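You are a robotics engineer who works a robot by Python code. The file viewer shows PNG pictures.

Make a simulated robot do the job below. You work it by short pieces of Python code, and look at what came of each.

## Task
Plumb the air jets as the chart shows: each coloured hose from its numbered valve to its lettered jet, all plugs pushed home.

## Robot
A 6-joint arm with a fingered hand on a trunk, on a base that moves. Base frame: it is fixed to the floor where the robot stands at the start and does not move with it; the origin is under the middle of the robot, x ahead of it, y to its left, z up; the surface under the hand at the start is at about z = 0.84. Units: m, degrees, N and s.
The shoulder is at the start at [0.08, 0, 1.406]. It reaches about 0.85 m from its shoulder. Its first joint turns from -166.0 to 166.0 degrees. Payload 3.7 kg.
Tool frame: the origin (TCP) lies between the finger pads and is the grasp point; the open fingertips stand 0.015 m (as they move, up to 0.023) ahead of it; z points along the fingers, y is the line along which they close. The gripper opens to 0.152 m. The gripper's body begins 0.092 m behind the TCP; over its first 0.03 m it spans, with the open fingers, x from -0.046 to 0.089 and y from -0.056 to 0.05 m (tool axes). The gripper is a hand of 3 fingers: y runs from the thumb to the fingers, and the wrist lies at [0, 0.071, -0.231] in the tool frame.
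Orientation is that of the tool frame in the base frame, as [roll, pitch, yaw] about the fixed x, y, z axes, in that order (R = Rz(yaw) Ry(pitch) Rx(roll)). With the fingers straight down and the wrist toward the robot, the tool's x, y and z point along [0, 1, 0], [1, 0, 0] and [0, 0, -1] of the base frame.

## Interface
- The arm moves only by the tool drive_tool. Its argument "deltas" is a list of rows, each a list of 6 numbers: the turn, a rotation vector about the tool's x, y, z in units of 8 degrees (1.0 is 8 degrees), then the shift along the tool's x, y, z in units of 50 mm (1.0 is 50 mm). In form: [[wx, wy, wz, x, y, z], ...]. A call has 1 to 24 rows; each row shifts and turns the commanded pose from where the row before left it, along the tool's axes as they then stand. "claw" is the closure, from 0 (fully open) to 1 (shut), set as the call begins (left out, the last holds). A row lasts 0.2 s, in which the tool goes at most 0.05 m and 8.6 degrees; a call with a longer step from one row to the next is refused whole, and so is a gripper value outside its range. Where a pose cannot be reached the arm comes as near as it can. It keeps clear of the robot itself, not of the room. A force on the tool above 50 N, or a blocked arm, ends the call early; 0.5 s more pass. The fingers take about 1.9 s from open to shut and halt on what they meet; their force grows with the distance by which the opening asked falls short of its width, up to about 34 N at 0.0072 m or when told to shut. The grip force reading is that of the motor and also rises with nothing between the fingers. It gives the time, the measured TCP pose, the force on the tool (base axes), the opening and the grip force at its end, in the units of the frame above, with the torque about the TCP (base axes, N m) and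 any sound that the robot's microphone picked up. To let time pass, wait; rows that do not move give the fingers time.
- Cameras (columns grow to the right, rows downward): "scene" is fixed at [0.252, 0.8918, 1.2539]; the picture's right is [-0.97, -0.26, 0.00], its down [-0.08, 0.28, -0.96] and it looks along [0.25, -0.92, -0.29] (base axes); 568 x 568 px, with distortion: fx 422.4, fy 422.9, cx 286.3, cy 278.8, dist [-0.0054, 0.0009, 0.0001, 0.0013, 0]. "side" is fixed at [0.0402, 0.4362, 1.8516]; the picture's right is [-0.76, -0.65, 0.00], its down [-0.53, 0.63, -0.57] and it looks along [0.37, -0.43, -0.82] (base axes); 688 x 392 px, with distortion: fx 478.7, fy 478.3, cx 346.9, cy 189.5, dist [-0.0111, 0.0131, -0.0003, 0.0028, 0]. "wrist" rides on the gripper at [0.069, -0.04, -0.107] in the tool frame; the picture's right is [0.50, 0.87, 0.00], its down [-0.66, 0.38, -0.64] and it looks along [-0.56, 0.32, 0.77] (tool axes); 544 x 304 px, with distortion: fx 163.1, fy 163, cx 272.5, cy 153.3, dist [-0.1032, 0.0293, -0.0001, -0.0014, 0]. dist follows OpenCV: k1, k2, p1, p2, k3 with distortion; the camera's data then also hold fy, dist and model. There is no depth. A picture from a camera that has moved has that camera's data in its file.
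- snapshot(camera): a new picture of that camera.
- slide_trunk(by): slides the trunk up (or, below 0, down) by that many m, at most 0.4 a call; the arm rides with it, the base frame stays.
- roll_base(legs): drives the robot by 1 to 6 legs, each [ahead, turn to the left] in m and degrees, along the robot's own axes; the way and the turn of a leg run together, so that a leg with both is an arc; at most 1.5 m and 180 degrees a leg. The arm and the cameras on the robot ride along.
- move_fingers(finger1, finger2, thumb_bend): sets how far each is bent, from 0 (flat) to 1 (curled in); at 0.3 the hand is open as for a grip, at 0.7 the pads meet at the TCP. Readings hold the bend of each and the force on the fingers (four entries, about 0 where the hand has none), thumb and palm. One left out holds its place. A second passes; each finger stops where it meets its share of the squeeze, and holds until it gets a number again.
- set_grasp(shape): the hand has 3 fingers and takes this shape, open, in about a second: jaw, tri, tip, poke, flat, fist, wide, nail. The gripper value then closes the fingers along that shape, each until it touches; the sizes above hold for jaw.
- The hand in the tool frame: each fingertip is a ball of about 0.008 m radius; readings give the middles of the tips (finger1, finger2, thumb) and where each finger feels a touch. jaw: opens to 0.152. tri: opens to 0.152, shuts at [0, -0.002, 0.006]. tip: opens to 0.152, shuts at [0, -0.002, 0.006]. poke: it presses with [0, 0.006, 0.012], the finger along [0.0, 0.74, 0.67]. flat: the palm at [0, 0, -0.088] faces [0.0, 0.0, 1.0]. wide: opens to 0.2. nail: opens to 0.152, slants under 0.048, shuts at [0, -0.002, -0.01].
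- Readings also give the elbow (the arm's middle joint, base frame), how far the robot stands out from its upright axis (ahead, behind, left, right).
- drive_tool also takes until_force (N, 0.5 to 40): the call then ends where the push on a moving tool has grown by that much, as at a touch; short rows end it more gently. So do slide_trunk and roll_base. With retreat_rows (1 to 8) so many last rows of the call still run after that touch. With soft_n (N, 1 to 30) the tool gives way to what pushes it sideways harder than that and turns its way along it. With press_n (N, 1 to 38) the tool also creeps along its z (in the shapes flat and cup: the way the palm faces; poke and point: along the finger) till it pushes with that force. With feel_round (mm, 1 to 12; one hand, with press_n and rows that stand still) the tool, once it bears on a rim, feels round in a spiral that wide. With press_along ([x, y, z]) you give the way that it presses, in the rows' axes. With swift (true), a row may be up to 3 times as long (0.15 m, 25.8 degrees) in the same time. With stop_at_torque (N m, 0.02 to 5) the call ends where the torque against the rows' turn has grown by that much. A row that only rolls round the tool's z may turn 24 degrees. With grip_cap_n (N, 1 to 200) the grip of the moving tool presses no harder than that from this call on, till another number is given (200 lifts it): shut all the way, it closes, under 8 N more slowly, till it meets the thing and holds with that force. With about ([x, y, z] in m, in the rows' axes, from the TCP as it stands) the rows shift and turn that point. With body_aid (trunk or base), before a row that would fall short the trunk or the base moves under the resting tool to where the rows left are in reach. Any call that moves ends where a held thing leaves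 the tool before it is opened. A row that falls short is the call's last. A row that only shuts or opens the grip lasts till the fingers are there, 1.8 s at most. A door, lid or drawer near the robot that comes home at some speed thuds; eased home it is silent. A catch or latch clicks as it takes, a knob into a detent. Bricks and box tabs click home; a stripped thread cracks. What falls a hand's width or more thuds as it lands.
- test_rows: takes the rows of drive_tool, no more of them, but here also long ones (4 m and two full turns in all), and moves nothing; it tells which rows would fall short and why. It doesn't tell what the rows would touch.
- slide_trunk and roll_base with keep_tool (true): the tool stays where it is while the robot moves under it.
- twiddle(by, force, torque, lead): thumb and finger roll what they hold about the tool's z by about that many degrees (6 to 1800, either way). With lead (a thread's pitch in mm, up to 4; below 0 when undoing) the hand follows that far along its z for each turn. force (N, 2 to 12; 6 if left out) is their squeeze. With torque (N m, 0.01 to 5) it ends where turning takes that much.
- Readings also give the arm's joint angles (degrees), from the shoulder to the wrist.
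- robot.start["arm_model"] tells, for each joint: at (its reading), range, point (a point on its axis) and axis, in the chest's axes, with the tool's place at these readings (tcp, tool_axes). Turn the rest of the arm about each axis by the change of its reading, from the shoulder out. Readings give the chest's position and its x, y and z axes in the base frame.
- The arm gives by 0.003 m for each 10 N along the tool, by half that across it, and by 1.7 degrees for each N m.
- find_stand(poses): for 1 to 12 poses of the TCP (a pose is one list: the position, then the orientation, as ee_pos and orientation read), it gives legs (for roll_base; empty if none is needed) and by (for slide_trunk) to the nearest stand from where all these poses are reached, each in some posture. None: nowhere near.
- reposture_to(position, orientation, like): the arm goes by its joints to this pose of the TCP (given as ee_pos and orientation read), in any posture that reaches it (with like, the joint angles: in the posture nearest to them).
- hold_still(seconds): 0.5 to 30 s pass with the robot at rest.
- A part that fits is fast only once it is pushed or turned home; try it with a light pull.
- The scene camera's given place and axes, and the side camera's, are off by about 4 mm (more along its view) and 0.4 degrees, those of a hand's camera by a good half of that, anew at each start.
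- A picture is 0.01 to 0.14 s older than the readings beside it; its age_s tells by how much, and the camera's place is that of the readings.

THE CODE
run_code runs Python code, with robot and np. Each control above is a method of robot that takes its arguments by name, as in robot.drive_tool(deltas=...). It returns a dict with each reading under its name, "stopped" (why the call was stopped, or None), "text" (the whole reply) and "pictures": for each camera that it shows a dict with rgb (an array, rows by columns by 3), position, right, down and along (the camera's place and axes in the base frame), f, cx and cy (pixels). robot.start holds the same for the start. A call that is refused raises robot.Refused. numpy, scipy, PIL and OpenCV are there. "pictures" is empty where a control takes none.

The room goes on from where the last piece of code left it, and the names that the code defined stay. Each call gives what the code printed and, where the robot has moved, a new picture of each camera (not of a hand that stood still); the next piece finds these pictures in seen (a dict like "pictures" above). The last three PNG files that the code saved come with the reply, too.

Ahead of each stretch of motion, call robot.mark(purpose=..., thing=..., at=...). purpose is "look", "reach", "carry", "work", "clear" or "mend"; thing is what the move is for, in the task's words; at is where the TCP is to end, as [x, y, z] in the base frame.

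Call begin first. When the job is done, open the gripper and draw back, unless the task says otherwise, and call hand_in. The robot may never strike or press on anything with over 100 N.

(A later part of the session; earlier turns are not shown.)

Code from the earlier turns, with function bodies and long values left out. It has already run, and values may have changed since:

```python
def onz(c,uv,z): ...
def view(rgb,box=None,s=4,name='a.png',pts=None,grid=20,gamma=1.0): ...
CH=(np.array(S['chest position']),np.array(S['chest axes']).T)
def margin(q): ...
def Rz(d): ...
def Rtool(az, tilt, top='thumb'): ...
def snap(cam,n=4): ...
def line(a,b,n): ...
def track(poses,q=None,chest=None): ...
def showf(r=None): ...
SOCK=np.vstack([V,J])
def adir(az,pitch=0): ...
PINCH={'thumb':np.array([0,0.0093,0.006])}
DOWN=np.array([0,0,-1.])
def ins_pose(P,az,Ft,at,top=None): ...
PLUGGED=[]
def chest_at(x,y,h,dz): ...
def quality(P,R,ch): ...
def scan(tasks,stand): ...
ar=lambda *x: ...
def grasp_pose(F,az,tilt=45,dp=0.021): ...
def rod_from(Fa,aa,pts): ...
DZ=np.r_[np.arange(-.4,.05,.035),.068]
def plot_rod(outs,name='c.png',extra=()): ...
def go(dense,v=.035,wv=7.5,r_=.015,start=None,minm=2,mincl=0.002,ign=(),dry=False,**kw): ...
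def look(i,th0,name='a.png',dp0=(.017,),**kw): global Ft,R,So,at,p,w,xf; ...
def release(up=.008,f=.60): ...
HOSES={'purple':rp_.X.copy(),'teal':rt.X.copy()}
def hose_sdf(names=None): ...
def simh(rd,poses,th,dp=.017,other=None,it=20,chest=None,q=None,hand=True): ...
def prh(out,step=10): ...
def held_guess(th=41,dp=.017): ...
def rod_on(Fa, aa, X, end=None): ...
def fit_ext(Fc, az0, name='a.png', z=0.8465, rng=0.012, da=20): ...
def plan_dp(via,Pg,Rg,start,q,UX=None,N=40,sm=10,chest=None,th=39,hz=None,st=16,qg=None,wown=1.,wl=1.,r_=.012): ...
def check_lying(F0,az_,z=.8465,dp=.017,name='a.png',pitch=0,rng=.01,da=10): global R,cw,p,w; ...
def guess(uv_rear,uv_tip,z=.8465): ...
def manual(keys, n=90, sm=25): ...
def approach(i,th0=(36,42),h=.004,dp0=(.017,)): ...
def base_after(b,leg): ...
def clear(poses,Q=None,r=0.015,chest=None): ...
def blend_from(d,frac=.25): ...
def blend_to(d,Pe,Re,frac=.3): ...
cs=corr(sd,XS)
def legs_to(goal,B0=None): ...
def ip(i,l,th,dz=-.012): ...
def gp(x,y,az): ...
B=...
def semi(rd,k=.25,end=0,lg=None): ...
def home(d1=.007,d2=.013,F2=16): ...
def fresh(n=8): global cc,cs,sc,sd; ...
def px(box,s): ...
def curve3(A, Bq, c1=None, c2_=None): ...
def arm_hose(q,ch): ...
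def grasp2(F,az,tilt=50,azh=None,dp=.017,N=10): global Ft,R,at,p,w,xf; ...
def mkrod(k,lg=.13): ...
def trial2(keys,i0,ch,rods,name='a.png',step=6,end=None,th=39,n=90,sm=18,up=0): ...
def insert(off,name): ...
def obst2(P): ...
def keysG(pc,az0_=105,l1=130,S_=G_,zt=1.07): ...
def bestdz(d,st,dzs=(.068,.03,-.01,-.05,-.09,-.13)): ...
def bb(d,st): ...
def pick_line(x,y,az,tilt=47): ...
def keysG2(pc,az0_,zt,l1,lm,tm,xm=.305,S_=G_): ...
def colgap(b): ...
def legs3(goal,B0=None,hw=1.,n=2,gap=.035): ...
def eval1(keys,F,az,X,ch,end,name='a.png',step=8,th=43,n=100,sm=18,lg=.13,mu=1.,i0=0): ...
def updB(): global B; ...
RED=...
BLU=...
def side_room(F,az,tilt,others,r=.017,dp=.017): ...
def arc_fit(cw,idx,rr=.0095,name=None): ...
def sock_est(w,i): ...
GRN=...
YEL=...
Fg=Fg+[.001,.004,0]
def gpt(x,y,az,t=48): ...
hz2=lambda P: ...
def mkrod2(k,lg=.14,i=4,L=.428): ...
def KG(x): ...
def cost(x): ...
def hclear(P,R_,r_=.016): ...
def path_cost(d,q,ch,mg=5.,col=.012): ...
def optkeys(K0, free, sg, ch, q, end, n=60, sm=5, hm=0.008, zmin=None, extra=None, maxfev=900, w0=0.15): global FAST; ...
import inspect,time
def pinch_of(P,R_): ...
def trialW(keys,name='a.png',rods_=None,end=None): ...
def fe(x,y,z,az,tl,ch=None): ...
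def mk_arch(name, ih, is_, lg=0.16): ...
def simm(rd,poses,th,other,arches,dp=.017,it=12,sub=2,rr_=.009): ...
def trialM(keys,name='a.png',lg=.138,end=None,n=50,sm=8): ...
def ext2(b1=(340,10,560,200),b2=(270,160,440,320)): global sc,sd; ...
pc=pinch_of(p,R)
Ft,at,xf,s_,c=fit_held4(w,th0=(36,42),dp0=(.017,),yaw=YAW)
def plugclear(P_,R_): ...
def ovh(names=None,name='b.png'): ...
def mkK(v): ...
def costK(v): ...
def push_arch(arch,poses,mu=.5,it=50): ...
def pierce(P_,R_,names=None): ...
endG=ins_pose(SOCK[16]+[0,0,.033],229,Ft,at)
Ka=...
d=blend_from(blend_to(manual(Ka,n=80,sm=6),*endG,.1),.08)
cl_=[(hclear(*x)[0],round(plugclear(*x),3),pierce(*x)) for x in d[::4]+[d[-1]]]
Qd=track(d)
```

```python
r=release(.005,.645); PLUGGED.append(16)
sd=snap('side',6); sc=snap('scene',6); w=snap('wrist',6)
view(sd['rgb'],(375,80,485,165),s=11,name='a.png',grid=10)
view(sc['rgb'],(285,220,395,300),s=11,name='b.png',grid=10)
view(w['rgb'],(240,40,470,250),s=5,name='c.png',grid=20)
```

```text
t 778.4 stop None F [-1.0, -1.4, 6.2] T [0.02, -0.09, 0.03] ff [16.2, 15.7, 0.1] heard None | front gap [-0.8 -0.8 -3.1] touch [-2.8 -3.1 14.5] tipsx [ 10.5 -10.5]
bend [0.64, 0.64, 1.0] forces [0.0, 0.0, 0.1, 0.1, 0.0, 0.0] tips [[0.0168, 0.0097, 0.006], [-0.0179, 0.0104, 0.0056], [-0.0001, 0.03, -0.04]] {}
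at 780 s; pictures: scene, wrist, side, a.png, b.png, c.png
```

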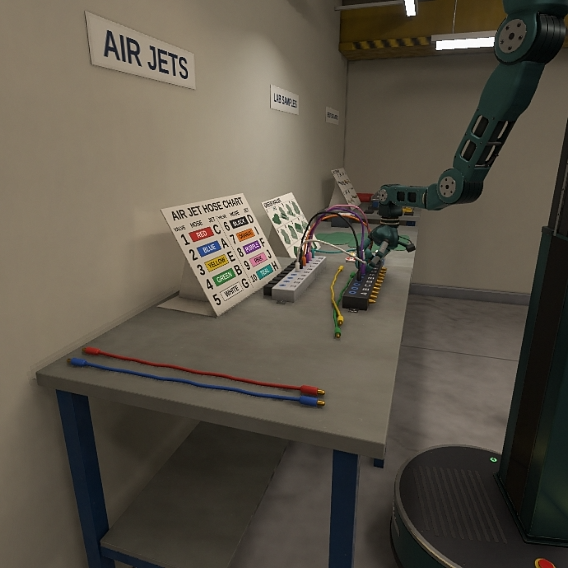

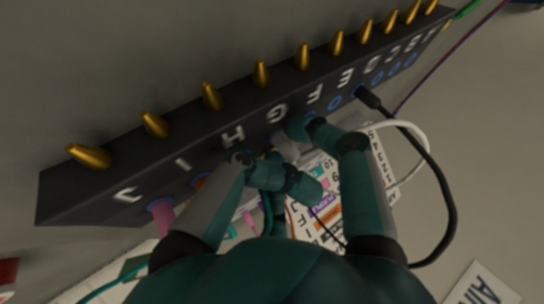

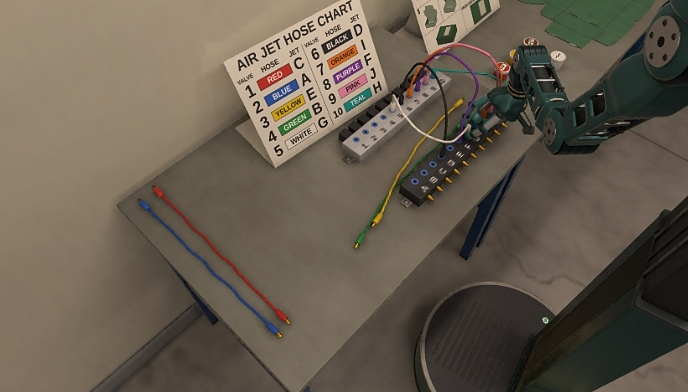

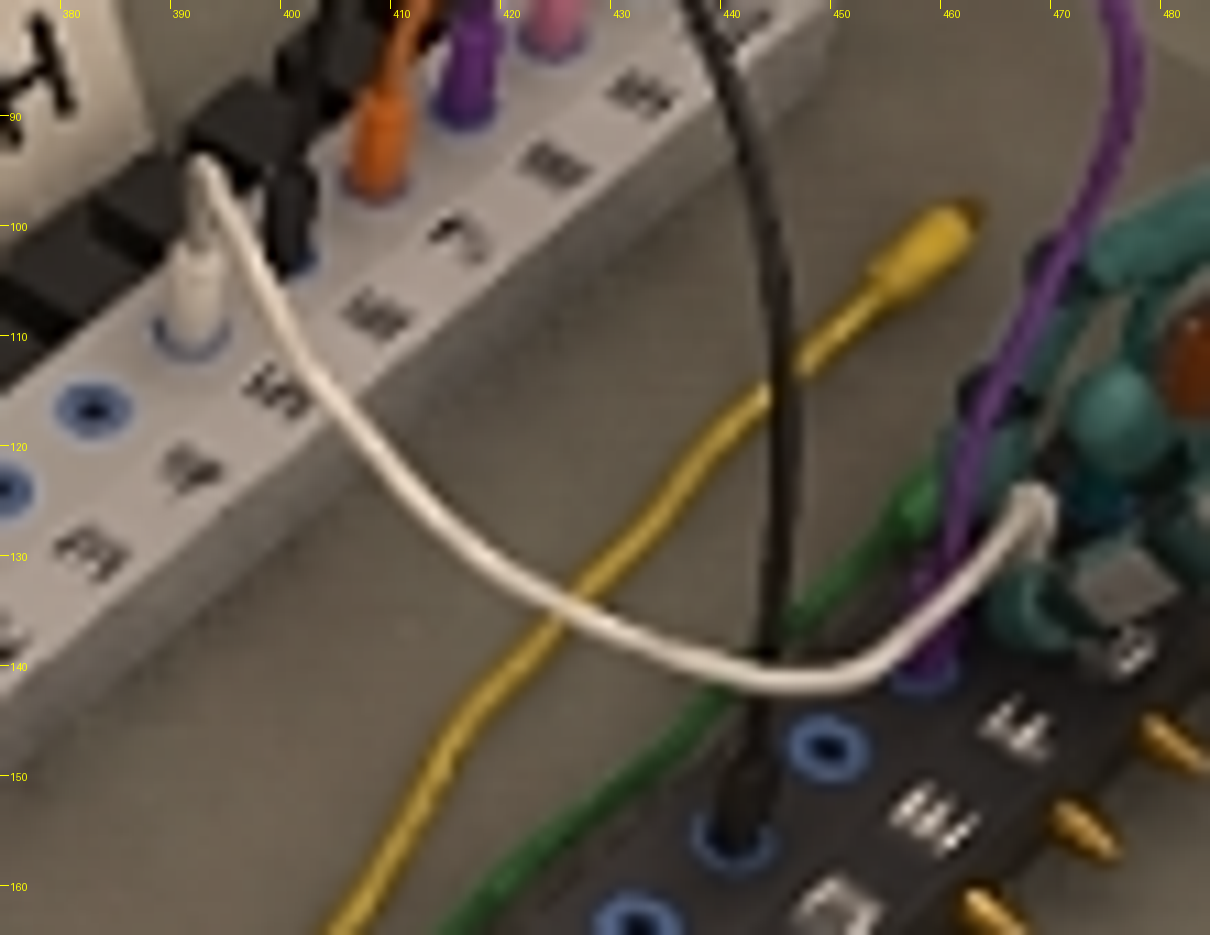

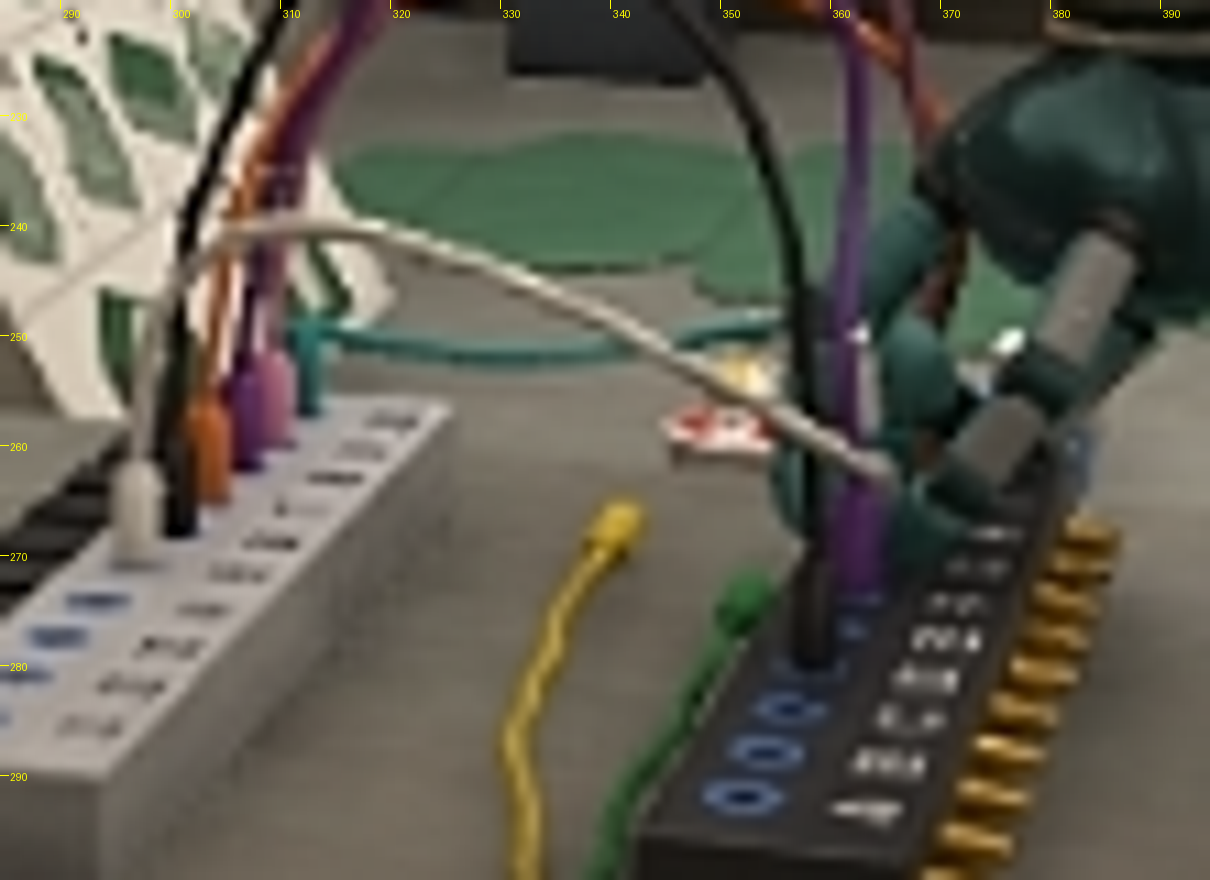

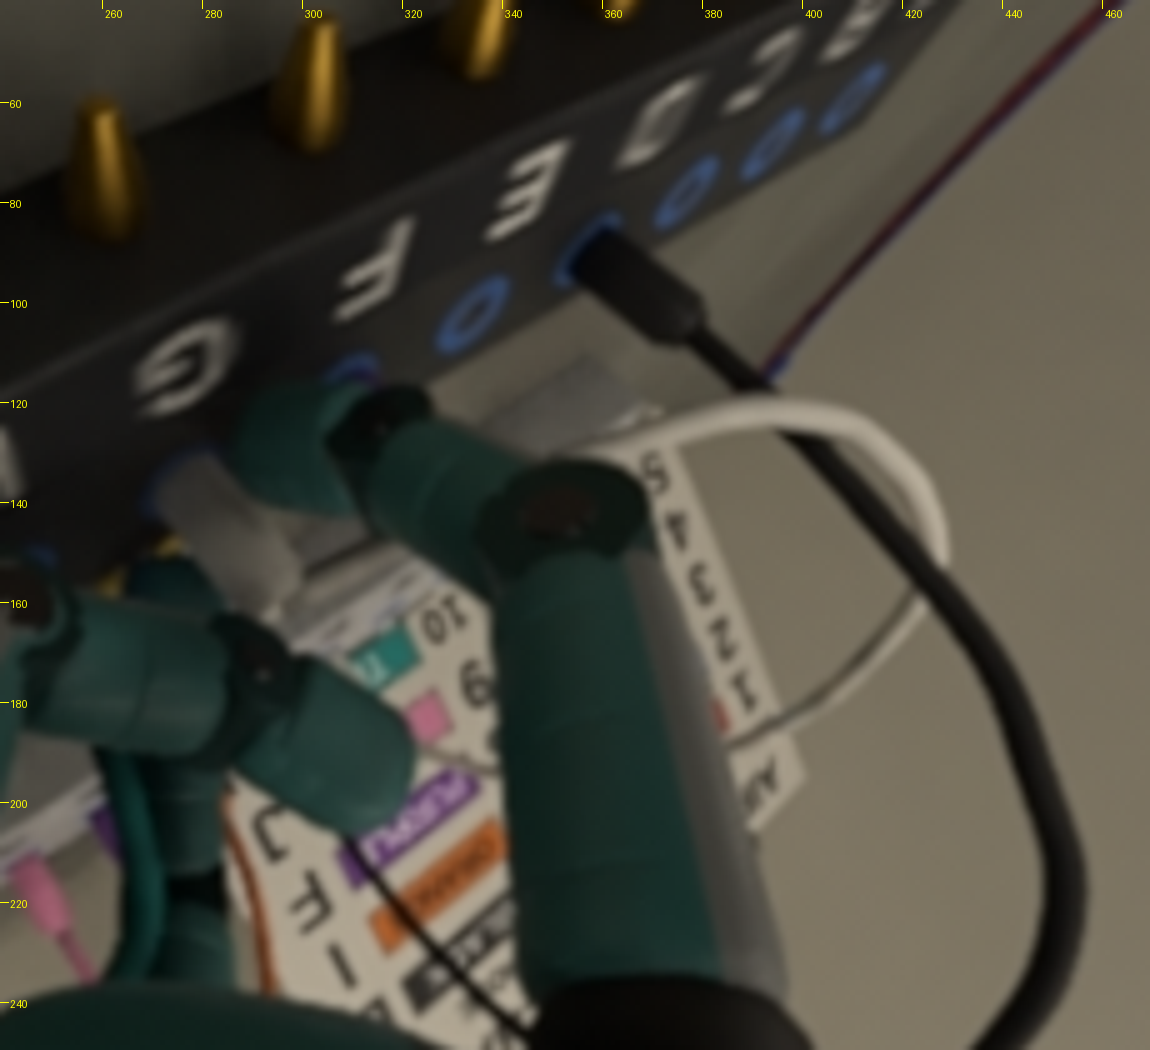

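```python
fa=px((375,80),11); fb=px((285,220),11)
A_=[fa(*u) for u in [(222,205),(260,280),(310,370),(380,460),(470,545),(570,605),(680,655),(780,680)]]
B_=[fb(*u) for u in [(160,330),(185,275),(225,238),(290,228),(380,235),(480,265),(600,315),(700,375),(800,430),(860,458)]]
Xw=curve3(A_,B_); print(np.round(Xw,3))
mid=[onz(cs,fa(860,672),.917),onz(cs,fa(930,615),.912),onz(cs,fa(990,550),.908)]; print(np.round(mid,3),SOCK[13:17])
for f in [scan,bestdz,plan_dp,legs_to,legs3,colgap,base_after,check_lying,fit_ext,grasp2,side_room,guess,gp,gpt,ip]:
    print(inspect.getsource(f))
```

```text
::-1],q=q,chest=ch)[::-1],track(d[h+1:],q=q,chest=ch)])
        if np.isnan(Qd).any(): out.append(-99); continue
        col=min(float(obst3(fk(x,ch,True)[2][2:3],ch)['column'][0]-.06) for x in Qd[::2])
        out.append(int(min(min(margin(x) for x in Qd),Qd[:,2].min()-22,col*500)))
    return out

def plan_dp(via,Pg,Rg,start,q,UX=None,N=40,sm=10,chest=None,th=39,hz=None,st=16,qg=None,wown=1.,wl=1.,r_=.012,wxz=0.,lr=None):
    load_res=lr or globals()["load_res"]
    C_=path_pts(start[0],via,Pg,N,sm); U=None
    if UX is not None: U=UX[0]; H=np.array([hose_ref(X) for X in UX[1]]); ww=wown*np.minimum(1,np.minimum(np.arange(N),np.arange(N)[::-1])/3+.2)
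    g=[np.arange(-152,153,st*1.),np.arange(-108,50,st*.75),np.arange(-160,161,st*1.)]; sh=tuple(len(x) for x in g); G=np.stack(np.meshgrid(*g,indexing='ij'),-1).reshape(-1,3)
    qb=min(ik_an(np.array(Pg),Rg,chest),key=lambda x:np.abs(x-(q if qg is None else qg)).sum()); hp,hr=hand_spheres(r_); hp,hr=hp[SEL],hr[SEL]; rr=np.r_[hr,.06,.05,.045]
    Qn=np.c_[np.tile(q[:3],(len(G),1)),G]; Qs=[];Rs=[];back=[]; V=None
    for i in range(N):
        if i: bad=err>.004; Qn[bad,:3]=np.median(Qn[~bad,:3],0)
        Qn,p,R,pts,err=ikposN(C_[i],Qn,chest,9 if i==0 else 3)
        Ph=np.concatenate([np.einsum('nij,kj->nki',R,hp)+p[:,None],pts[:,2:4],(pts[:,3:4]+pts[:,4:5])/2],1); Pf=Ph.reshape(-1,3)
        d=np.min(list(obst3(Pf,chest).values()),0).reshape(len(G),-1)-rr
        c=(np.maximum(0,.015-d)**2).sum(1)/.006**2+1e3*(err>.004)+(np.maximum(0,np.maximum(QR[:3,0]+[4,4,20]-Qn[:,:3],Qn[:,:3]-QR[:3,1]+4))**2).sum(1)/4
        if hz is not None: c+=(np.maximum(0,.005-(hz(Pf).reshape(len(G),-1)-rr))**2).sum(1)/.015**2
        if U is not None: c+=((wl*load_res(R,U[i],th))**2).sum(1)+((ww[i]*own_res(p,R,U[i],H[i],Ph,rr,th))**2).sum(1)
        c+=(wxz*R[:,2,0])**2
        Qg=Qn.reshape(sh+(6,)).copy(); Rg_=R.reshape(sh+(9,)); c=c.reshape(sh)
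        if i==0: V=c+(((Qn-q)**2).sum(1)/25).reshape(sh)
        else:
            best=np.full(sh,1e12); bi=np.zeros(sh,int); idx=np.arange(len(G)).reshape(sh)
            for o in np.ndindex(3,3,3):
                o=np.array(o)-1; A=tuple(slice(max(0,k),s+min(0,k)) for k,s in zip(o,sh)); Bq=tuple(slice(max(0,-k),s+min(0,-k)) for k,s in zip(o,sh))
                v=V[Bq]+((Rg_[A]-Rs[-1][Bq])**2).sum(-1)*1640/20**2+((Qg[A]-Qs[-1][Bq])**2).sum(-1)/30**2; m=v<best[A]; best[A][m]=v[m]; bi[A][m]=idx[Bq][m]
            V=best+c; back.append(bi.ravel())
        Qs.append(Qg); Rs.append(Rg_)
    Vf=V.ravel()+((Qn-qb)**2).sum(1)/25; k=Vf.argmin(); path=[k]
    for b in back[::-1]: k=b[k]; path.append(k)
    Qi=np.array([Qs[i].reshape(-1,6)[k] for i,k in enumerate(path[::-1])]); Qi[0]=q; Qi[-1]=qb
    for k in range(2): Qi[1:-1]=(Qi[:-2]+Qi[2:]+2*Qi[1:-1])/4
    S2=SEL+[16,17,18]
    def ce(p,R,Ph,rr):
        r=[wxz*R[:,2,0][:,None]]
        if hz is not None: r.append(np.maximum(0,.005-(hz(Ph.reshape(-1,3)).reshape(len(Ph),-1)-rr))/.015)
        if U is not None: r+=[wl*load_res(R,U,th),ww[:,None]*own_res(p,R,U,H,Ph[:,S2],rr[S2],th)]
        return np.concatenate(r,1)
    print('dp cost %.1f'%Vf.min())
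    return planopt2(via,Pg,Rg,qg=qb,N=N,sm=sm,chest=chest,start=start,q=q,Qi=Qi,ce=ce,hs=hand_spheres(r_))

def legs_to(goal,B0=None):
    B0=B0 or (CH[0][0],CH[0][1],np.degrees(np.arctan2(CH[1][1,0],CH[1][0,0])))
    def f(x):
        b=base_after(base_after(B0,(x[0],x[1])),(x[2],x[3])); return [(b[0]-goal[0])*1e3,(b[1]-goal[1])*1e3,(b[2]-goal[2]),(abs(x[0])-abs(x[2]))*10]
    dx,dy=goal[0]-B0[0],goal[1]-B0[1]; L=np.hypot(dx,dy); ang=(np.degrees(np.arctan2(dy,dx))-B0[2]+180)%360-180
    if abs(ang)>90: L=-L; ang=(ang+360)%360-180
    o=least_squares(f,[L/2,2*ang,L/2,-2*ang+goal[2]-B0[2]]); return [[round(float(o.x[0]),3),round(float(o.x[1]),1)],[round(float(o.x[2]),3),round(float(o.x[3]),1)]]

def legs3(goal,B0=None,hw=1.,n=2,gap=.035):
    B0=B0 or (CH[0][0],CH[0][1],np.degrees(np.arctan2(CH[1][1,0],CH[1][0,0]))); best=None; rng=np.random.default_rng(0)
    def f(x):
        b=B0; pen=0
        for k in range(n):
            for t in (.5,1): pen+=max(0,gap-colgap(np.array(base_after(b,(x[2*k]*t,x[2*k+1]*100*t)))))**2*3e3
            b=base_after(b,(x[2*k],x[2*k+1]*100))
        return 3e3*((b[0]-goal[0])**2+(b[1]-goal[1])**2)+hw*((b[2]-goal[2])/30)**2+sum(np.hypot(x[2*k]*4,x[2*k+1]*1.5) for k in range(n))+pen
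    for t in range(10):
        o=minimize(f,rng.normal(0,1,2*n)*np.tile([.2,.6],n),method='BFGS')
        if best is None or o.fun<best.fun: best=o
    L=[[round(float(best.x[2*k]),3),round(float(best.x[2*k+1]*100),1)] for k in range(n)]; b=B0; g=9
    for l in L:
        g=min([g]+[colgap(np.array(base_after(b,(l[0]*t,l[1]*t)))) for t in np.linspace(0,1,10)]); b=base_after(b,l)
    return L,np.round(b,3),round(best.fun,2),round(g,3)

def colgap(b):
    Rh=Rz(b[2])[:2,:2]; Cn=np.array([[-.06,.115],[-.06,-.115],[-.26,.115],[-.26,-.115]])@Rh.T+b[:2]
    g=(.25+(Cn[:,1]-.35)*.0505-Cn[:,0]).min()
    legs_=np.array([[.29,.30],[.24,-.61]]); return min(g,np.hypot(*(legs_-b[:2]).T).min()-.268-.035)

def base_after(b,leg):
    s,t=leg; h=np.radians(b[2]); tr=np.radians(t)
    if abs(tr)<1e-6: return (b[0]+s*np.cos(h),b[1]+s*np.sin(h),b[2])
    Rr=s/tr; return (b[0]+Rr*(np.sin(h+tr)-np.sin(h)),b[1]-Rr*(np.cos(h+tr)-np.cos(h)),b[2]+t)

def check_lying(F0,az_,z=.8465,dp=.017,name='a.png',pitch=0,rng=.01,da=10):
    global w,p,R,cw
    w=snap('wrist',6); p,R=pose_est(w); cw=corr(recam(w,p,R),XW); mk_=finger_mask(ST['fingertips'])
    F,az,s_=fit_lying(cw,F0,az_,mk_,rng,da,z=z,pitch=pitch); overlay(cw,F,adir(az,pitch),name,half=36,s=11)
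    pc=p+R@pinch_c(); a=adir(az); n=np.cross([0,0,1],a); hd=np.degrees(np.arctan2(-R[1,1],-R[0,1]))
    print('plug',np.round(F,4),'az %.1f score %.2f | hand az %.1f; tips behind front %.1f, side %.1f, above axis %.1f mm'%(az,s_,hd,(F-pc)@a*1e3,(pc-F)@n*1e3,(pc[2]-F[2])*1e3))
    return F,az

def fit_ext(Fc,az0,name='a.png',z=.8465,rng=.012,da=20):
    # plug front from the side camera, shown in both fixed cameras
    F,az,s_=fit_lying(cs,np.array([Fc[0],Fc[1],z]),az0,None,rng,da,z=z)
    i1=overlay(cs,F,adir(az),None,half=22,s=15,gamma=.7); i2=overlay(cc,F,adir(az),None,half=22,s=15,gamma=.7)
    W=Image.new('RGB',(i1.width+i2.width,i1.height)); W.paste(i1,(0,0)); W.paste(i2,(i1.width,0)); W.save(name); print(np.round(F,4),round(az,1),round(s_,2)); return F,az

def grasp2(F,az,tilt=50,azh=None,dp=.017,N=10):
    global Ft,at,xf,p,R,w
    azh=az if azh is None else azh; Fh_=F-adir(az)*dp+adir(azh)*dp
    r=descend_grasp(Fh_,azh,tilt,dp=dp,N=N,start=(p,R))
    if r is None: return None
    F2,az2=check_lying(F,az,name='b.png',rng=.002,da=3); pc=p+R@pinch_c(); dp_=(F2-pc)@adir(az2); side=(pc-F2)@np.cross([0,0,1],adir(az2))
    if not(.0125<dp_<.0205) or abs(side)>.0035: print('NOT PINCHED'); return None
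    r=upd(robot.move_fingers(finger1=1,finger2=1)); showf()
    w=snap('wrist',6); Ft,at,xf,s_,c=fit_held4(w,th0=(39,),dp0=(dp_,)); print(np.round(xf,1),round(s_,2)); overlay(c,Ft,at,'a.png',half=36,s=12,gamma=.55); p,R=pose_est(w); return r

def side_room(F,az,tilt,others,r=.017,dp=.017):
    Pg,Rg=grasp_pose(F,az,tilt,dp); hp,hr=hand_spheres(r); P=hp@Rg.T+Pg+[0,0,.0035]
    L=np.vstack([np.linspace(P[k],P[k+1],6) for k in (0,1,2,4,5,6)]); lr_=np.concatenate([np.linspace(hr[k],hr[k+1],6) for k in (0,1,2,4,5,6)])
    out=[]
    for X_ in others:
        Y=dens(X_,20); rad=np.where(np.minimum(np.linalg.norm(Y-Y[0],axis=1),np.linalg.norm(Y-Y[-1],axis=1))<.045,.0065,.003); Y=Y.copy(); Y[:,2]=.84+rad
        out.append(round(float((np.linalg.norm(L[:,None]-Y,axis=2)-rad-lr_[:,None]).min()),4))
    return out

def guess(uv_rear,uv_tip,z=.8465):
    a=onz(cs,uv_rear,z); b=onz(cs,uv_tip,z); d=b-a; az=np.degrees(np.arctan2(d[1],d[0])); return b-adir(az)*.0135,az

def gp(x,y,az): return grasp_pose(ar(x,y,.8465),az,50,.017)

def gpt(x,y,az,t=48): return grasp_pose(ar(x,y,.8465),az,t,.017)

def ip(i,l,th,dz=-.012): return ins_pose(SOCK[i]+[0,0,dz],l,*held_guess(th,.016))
at 780 s; pictures: none, as the robot has not moved
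```

```python
Wp=np.vstack([SOCK[4]+[0,0,-.015],SOCK[4]+[0,0,.029],[[.552,-.36,.935],[.538,-.34,.965]],Xw[:-1],[[.355,-.319,.932]],mid,SOCK[16]+[0,0,.029],SOCK[16]+[0,0,-.015]])
HOSES['white']=rod_from(SOCK[4],DOWN,Wp[2:]); hzf=hose_sdf()
T=[('green left',*gpt(.372,.008,101)),('B 229',*ip(11,229,40,.015)),('V4 95',*ip(3,95,44,.015)),('yellow left',*gpt(.377,-.063,97)),('E 229',*ip(14,229,40,.015)),('E 229 hi',*ip(14,229,40,.07)),('V3 95',*ip(2,95,44,.015)),
('tail .45 .15 80',*gpt(.45,.15,80)),('tail .40 .06 85',*gpt(.40,.06,85)),('tail .55 .12 65',*gpt(.55,.12,65)),('red near',*gpt(.376,.251,178)),('blue near',*gpt(.37,.283,178)),('A 229',*ip(10,229,40,.015)),('C 229',*ip(12,229,40,.015)),('V1 95',*ip(0,95,44,.015))]
print(DZ)
for st_ in (B,(0.05,-.2,10),(0.12,-.025,20),(0.08,-.1,20)):
    print(st_,'colgap',round(colgap(np.array(st_)),3)); scan(T,st_)
```

```text
[-0.4   -0.365 -0.33  -0.295 -0.26  -0.225 -0.19  -0.155 -0.12  -0.085 -0.05  -0.015  0.02   0.068]
(-0.0579, -0.2299, 7.938061045493252) colgap 0.18
  green left             dz -0.19..-0.01 best 14 at -0.01 [   9.   23.   44.   84. -100.   67.]
  B 229                  dz +0.02..+0.07 best 18 at +0.07 [ 30.  -1.  98.   0. -96. -71.]
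  V4 95                  dz -0.12..-0.01 best 20 at -0.05 [  7.  44.  51.  -4. -94.  86.]
  yellow left            dz -0.15..-0.01 best 8 at -0.01 [  19.   22.   46.   81. -106.   67.]
  E 229                  dz +0.02..+0.07 best 20 at +0.07 [ 48.   8.  87.   0. -95. -89.]
  E 229 hi               dz +0.07..+0.07 best 8 at +0.07 [  48.    8.   98.    0. -106.  -89.]
  V3 95                  dz -0.12..-0.01 best 21 at -0.05 [  3.  45.  49.  -4. -93.  90.]
  tail .45 .15 80        dz -0.19..-0.01 best 33 at -0.08 [-11.  21.  65.  90. -61.  86.]
  tail .40 .06 85        dz -0.15..+0.02 best 17 at -0.08 [  1.  11.  79.  88. -78.  91.]
  tail .55 .12 65        dz -0.19..-0.05 best 31 at -0.08 [ -8.  29.  51.  96. -49.  79.]
  red near               -- -99 
  blue near              -- -99 
  A 229                  dz +0.02..+0.07 best 18 at +0.07 [ 23.  -3. 100.   0. -97. -64.]
  C 229                  dz +0.02..+0.07 best 18 at +0.07 [ 37.   1.  95.   0. -96. -78.]
  V1 95                  dz -0.15..-0.05 best 18 at -0.05 [ -5.  50.  38.  -4. -89.  98.]
(0.05, -0.2, 10) colgap 0.149
  green left             dz -0.15..+0.07 best 11 at +0.07 [  17.   12.   40.   77. -103.   50.]
  B 229                  dz +0.02..+0.07 best 19 at +0.07 [ 51. -14. 110.   0. -96. -90.]
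  V4 95                  dz -0.05..+0.07 best 29 at +0.07 [ 13.  22.  65.  -4. -86.  82.]
  yellow left            dz +0.07..+0.07 best 4 at +0.07 [  32.   14.   36.   69. -111.   46.]
  E 229                  dz +0.02..+0.07 best 18 at +0.07 [  68.   -0.   97.    0.  -96. -107.]
  E 229 hi               dz +0.07..+0.07 best 6 at +0.07 [  68.    0.  108.    0. -108. -107.]
  V3 95                  dz -0.05..+0.07 best 28 at +0.07 [  8.  22.  64.  -4. -86.  87.]
  tail .45 .15 80        dz -0.15..+0.07 best 35 at -0.01 [-10.   3.  74.  95. -60.  76.]
  tail .40 .06 85        dz -0.15..+0.07 best 17 at -0.05 [  8.  -7.  93.  89. -82.  86.]
  tail .55 .12 65        dz -0.15..+0.02 best 35 at -0.01 [ -6.   9.  66. 100. -50.  72.]
  red near               -- -99 
  blue near              -- -99 
  A 229                  dz +0.02..+0.07 best 18 at +0.07 [ 43. -17. 113.   0. -95. -82.]
  C 229                  dz +0.02..+0.07 best 18 at +0.07 [ 58. -10. 106.   0. -97. -97.]
  V1 95                  dz -0.05..+0.07 best 29 at +0.07 [ -2.  25.  60.  -4. -85.  97.]
(0.12, -0.025, 20) colgap 0.064
  green left             -- -20 [  66.   29.  131.  145. -108.  169.]
  B 229                  dz +0.02..+0.07 best 20 at +0.07 [  94.    8.   87.   -0.  -95. -123.]
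  V4 95                  dz -0.05..+0.07 best 29 at +0.07 [ 51.  20.  68.  -3. -85.  54.]
  yellow left            -- -99 
  E 229                  dz -0.05..+0.07 best 31 at +0.07 [  98.   29.   55.   -0.  -84. -127.]
  E 229 hi               dz +0.02..+0.07 best 18 at +0.07 [  98.   27.   70.   -0.  -97. -127.]
  V3 95                  dz -0.01..+0.07 best 27 at +0.07 [ 46.  17.  72.  -3. -87.  59.]
  tail .45 .15 80        dz -0.15..+0.07 best 16 at +0.07 [ 42.  -1.  57.  82. -99.  56.]
  tail .40 .06 85        -- -17 [ 64.  24. 145. 128. -99. 171.]
  tail .55 .12 65        dz -0.15..+0.07 best 29 at +0.02 [ 41.   1.  68.  90. -85.  69.]
  red near               -- -99 
  blue near              -- -99 
  A 229                  dz +0.02..+0.07 best 18 at +0.07 [  92.    2.   94.   -0.  -96. -121.]
  C 229                  dz -0.01..+0.07 best 22 at +0.07 [  96.   14.   78.   -0.  -92. -125.]
  V1 95                  dz -0.01..+0.07 best 25 at +0.07 [ 36.  12.  79.  -4. -90.  69.]
(0.08, -0.1, 20) colgap 0.149
  green left             -- -19 [  50.   28.  135.  129. -103.  166.]
  B 229                  dz +0.02..+0.07 best 18 at +0.07 [  82.   -2.   98.   -0.  -96. -111.]
  V4 95                  dz -0.05..+0.07 best 29 at +0.07 [ 39.  21.  66.  -4. -85.  66.]
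  yellow left            -- -22 [  62.   31.  127.  136. -109.  165.]
  E 229                  dz -0.01..+0.07 best 23 at +0.07 [  90.   16.   76.   -0.  -92. -119.]
  E 229 hi               dz +0.07..+0.07 best 11 at +0.07 [  90.   16.   88.   -0. -103. -119.]
  V3 95                  dz -0.05..+0.07 best 28 at +0.07 [ 34.  19.  69.  -4. -87.  71.]
  tail .45 .15 80        dz -0.15..+0.07 best 32 at -0.01 [ 22.  -5.  83.  90. -82.  78.]
  tail .40 .06 85        dz -0.15..+0.07 best 10 at +0.07 [  45.    2.   54.   77. -105.   54.]
  tail .55 .12 65        dz -0.15..+0.07 best 35 at -0.05 [ 24.   0.  85.  90. -69.  86.]
  red near               -- -99 
  blue near              -- -99 
  A 229                  dz +0.02..+0.07 best 18 at +0.07 [  78.   -7.  103.   -0.  -97. -107.]
  C 229                  dz +0.02..+0.07 best 19 at +0.07 [  85.    4.   92.   -0.  -96. -114.]
  V1 95                  dz -0.01..+0.07 best 26 at +0.07 [ 24.  18.  71.  -4. -88.  81.]
at 780 s; pictures: none, as the robot has not moved
```

```python
T2=[T[i] for i in (0,1,2,4,5,6,7,8,9)]+[('yellow vert',*gpt(.377,-.063,97,10)),('yellow .40 .09',*gpt(.40,.09,90))]
for L_ in (.07,.09,.11,.13):
    st_=base_after(B,(L_,0)); ch=chest_at(*st_,.066); print(L_,np.round(st_,3),[(n,round(quality(P,R_,ch)[0])) for n,P,R_ in T2])
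def evalH(keys,F,az,X,ch,end,name='a.png',lgs=(.14,),mu=1.,n=90,sm=16,th=43,step=8,hinge=0,extra=(),q=None,other=None,kk=.0001):
    d=blend_to(manual(keys,n=n,sm=sm),*end,.12); qe=quality(*d[-1],ch)[1]
    Qr=track(d[::-1],q=qe,chest=ch)[::-1] if q is None else track(d,q=q,chest=ch)
    print('margins',np.round([margin(x) for x in Qr[::step]]),'min %.1f'%np.nanmin([margin(x) for x in Qr]),'q3min',np.round(np.nanmin(Qr[:,2])),'step',np.round(np.nanmax(np.abs(np.diff(Qr,axis=0)))),clear(d,Qr,.016,ch),'q0',np.round(Qr[0]),'qe',np.round(Qr[-1]))
    print('hoses',[hclear(*x)[0] for x in d[::step]+[d[-1]]],'arm',min(arm_hose(q,ch) for q in Qr[::4] if not np.isnan(q).any()))
    fin=[]
    for lg in lgs:
        rd=semi(rod_on(F,adir(az),X),kk,hinge,lg); rd.mu=mu; P0,R0=grasp_pose(F,az,47,.017); pre=line((P0,R0),d[0],max(2,int(np.linalg.norm(P0-d[0][0])/.012)))
        simh(rd,pre,th,hand=False,chest=ch,q=Qr[0],other=other); o=simh(rd,d+[d[-1]]*4,th,chest=ch,q=Qr[0],other=other,it=25); prh(o,step+2); fin.append(o)
    plot_rod(fin[0][::8]+[fin[0][-1]],name,extra=list(HOSES.values())+[RED,BLU]+list(extra)+[o[-1][2] for o in fin[1:]]); return d,fin
S4=base_after(B,(.10,0)); ch4=chest_at(*S4,.066)
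endB=ins_pose(SOCK[11]+[0,0,.033],229,*held_guess(42,.017))
Kg=[(ar(.375,-.006,.853),101,47),(ar(.385,.03,.885),98,45),(ar(.45,.12,.98),95,42),(ar(.52,.20,1.10),105,40),(ar(.47,.24,1.15),135,20),(ar(.38,.13,1.09),185,-20),(ar(.355,-.08,.98),222,-40),(ar(.36,-.2,.935),229,-42),(pinch_of(*endB),229,-42)]
d,fin=evalH(Kg,Fg,101,GRN[2:],ch4,endB,extra=[YEL])
```

```text
0.07 [ 0.011 -0.22   7.938] [('green left', -99), ('B 229', 18), ('V4 95', 31), ('E 229', 18), ('E 229 hi', 6), ('V3 95', 29), ('tail .45 .15 80', -99), ('tail .40 .06 85', 18), ('tail .55 .12 65', -99), ('yellow vert', 27), ('yellow .40 .09', 8)]
0.09 [ 0.031 -0.217  7.938] [('green left', 14), ('B 229', 19), ('V4 95', 31), ('E 229', 18), ('E 229 hi', 6), ('V3 95', 31), ('tail .45 .15 80', 0), ('tail .40 .06 85', 18), ('tail .55 .12 65', -99), ('yellow vert', 27), ('yellow .40 .09', 19)]
0.11 [ 0.051 -0.215  7.938] [('green left', 14), ('B 229', 19), ('V4 95', 28), ('E 229', 18), ('E 229 hi', 6), ('V3 95', 28), ('tail .45 .15 80', 15), ('tail .40 .06 85', 18), ('tail .55 .12 65', -99), ('yellow vert', 27), ('yellow .40 .09', 22)]
0.13 [ 0.071 -0.212  7.938] [('green left', 13), ('B 229', 20), ('V4 95', 26), ('E 229', 18), ('E 229 hi', 6), ('V3 95', 26), ('tail .45 .15 80', 24), ('tail .40 .06 85', 18), ('tail .55 .12 65', 6), ('yellow vert', 26), ('yellow .40 .09', 22)]
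margins [ 15.  29.  37.  36.  27.   6. -19. -29. -22.  -2.  11.  15.] min -28.8 q3min 46.0 step 5.0 {'table': (0.0041, 0, 0), 'jet': (0.0387, 89, 0), 'plugs': (0.0361, 89, 10), 'column': (-0.012, 77, 16)} q0 [  11.   11.   46.   80. -100.   55.] qe [ 46. -15. 114.   2. -99. -87.]
hoses [0.002, 0.078, 0.163, 0.256, 0.371, 0.465, 0.413, 0.338, 0.25, 0.162, 0.076, -0.003, -0.006] arm 0.005
[ 0.375 -0.006  0.864] kap  11.7 side   2.8 hand 0.007 (0, 26) mid [ 0.406 -0.234  0.843] tail [ 0.396 -0.475  0.847] az  -93 pitch   1
[0.414 0.071 0.939] kap  47.5 side -13.2 hand 0.016 (0, 26) mid [ 0.406 -0.147  0.85 ] tail [ 0.398 -0.389  0.847] az  -91 pitch   1
[0.465 0.138 1.017] kap  67.9 side -18.2 hand 0.019 (0, 14) mid [ 0.44  -0.052  0.879] tail [ 0.405 -0.288  0.847] az  -98 pitch   0
[0.507 0.196 1.101] kap  81.0 side -25.2 hand 0.017 (0, 14) mid [0.478 0.043 0.926] tail [ 0.427 -0.177  0.846] az -103 pitch  -6
[0.458 0.226 1.147] kap  81.9 side -32.9 hand 0.012 (0, 13) mid [0.459 0.099 0.958] tail [ 0.438 -0.111  0.848] az  -95 pitch -11
[0.39  0.152 1.107] kap  49.2 side   5.4 hand 0.006 (0, 0) mid [0.418 0.113 0.9  ] tail [ 0.439 -0.111  0.847] az  -86 pitch   3
[0.361 0.053 1.054] kap  34.8 side  60.1 hand -0.000 (0, 0) mid [0.401 0.117 0.876] tail [ 0.439 -0.111  0.847] az  -86 pitch   2
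[ 0.351 -0.052  1.   ] kap  35.4 side  80.5 hand -0.000 (0, 2) mid [0.377 0.099 0.882] tail [ 0.439 -0.112  0.847] az  -88 pitch   2
[ 0.35  -0.158  0.954] kap  30.9 side  84.1 hand -0.001 (0, 2) mid [0.333 0.035 0.883] tail [ 0.44  -0.111  0.847] az  -91 pitch   2
[ 0.353 -0.257  0.923] kap  29.3 side  78.2 hand -0.001 (0, 2) mid [ 0.319 -0.059  0.85 ] tail [ 0.524 -0.059  0.847] az  -33 pitch   1
[ 0.353 -0.257  0.923] kap  29.6 side  77.4 hand -0.001 (0, 1) mid [ 0.319 -0.06   0.85 ] tail [ 0.525 -0.057  0.847] az  -32 pitch   1
at 780 s; pictures: a.png
```

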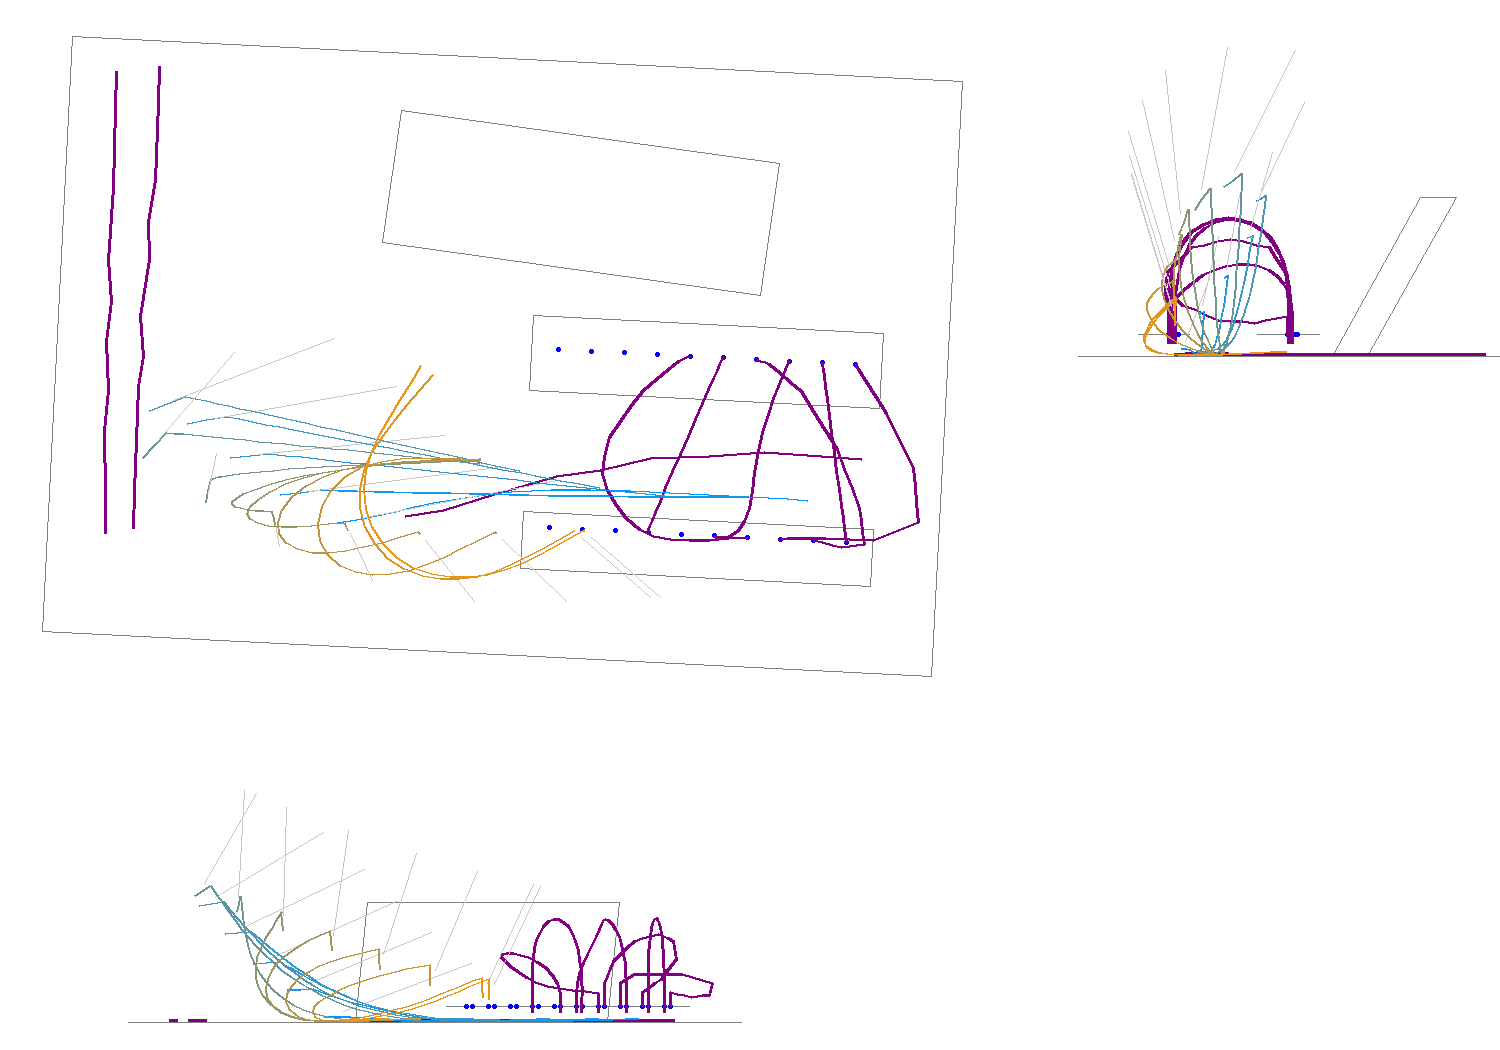

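```python
def Rb(be,t,ro): return Rtool(be,t)@Rz(ro)
print(np.round(Rb(49,42,-180)-Rtool(229,-42),6).any())
def manual3(keys,n=90,sm=16):
    K=np.array([np.r_[k[0],k[1:]] for k in keys],float); c=np.r_[0,np.cumsum(np.maximum(np.linalg.norm(np.diff(K[:,:3],axis=0),axis=1),np.linalg.norm(np.diff(K[:,3:],axis=0),axis=1)*.0025))]
    u=np.linspace(0,c[-1],n); A=np.stack([np.interp(u,c,K[:,j]) for j in range(6)],1)
    for k in range(sm): A[1:-1]=(A[:-2]+A[2:]+2*A[1:-1])/4
    return [(a[:3]-Rb(*a[3:])@PINCH['thumb'],Rb(*a[3:])) for a in A]
_m0=manual
def manual(keys,n=90,sm=25): return manual3(keys,n,sm) if len(keys[0])==4 else _m0(keys,n,sm)
S4=base_after(B,(.10,0)); ch4=chest_at(*S4,.066)
Kg=[(ar(.375,-.006,.853),101,47,0),(ar(.385,.03,.885),98,45,0),(ar(.44,.13,.98),90,45,0),(ar(.49,.26,1.17),75,55,0),(ar(.47,.28,1.29),60,60,-15),(ar(.43,.15,1.24),55,52,-70),(ar(.39,-.02,1.09),50,45,-140),(ar(.365,-.17,.96),49,42,-180),(pinch_of(*endB),49,42,-180)]
d,fin=evalH(Kg,Fg,101,GRN[2:],ch4,endB,extra=[YEL],n=100)
```

```text
False
margins [ 15.  31.  46.  54.  48.  34.  25.  14.   3. -15. -17.  -2.  13.] min -18.8 q3min 46.0 step 6.0 {'table': (0.0041, 0, 0), 'jet': (0.0387, 99, 0), 'plugs': (0.0361, 99, 10), 'column': (0.0165, 91, 16)} q0 [  11.   11.   46.   80. -100.   55.] qe [ 46. -15. 114.   2. -99. -87.]
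hoses [0.002, 0.082, 0.166, 0.244, 0.323, 0.399, 0.429, 0.383, 0.334, 0.252, 0.17, 0.091, 0.014, -0.006] arm 0.005
[ 0.375 -0.006  0.864] kap  11.7 side   2.8 hand 0.007 (0, 26) mid [ 0.406 -0.234  0.843] tail [ 0.396 -0.475  0.847] az  -93 pitch   1
[0.412 0.08  0.943] kap  47.1 side  -8.8 hand 0.016 (0, 26) mid [ 0.405 -0.136  0.851] tail [ 0.398 -0.379  0.847] az  -91 pitch   1
[0.45  0.156 1.03 ] kap  64.5 side  -3.5 hand 0.020 (0, 27) mid [ 0.431 -0.028  0.885] tail [ 0.405 -0.264  0.847] az  -96 pitch   0
[0.476 0.223 1.129] kap  73.8 side   1.9 hand 0.021 (0, 2) mid [0.455 0.083 0.941] tail [ 0.422 -0.134  0.847] az  -98 pitch  -8
[0.478 0.267 1.238] kap  79.6 side  -3.9 hand 0.021 (0, 14) mid [0.465 0.172 1.022] tail [0.443 0.002 0.855] az  -97 pitch -31
[0.448 0.226 1.278] kap  78.1 side -46.0 hand 0.012 (0, 14) mid [0.452 0.193 1.049] tail [0.447 0.057 0.856] az  -91 pitch -36
[0.415 0.123 1.22 ] kap  35.1 side -49.0 hand -0.000 (0, 12) mid [0.412 0.19  1.015] tail [0.442 0.06  0.847] az  -77 pitch -12
[0.392 0.029 1.138] kap -40.5 side -22.6 hand 0.000 (0, 12) mid [0.288 0.084 0.972] tail [0.442 0.06  0.846] az  -23 pitch   0
[ 0.374 -0.066  1.056] kap -61.0 side -31.9 hand 0.003 (0, 12) mid [ 0.291 -0.082  0.887] tail [0.44  0.082 0.847] az   33 pitch   2
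[ 0.361 -0.161  0.977] kap -59.9 side  12.6 hand 0.004 (0, 0) mid [ 0.282 -0.092  0.845] tail [0.44  0.083 0.847] az   34 pitch   1
[ 0.353 -0.257  0.923] kap  23.4 side  86.8 hand -0.003 (0, 2) mid [ 0.271 -0.082  0.851] tail [0.44  0.085 0.847] az   37 pitch   1
[ 0.353 -0.257  0.923] kap  21.5 side  87.1 hand -0.003 (0, 2) mid [ 0.271 -0.082  0.851] tail [0.44  0.085 0.847] az   37 pitch   1
at 780 s; pictures: a.png
```

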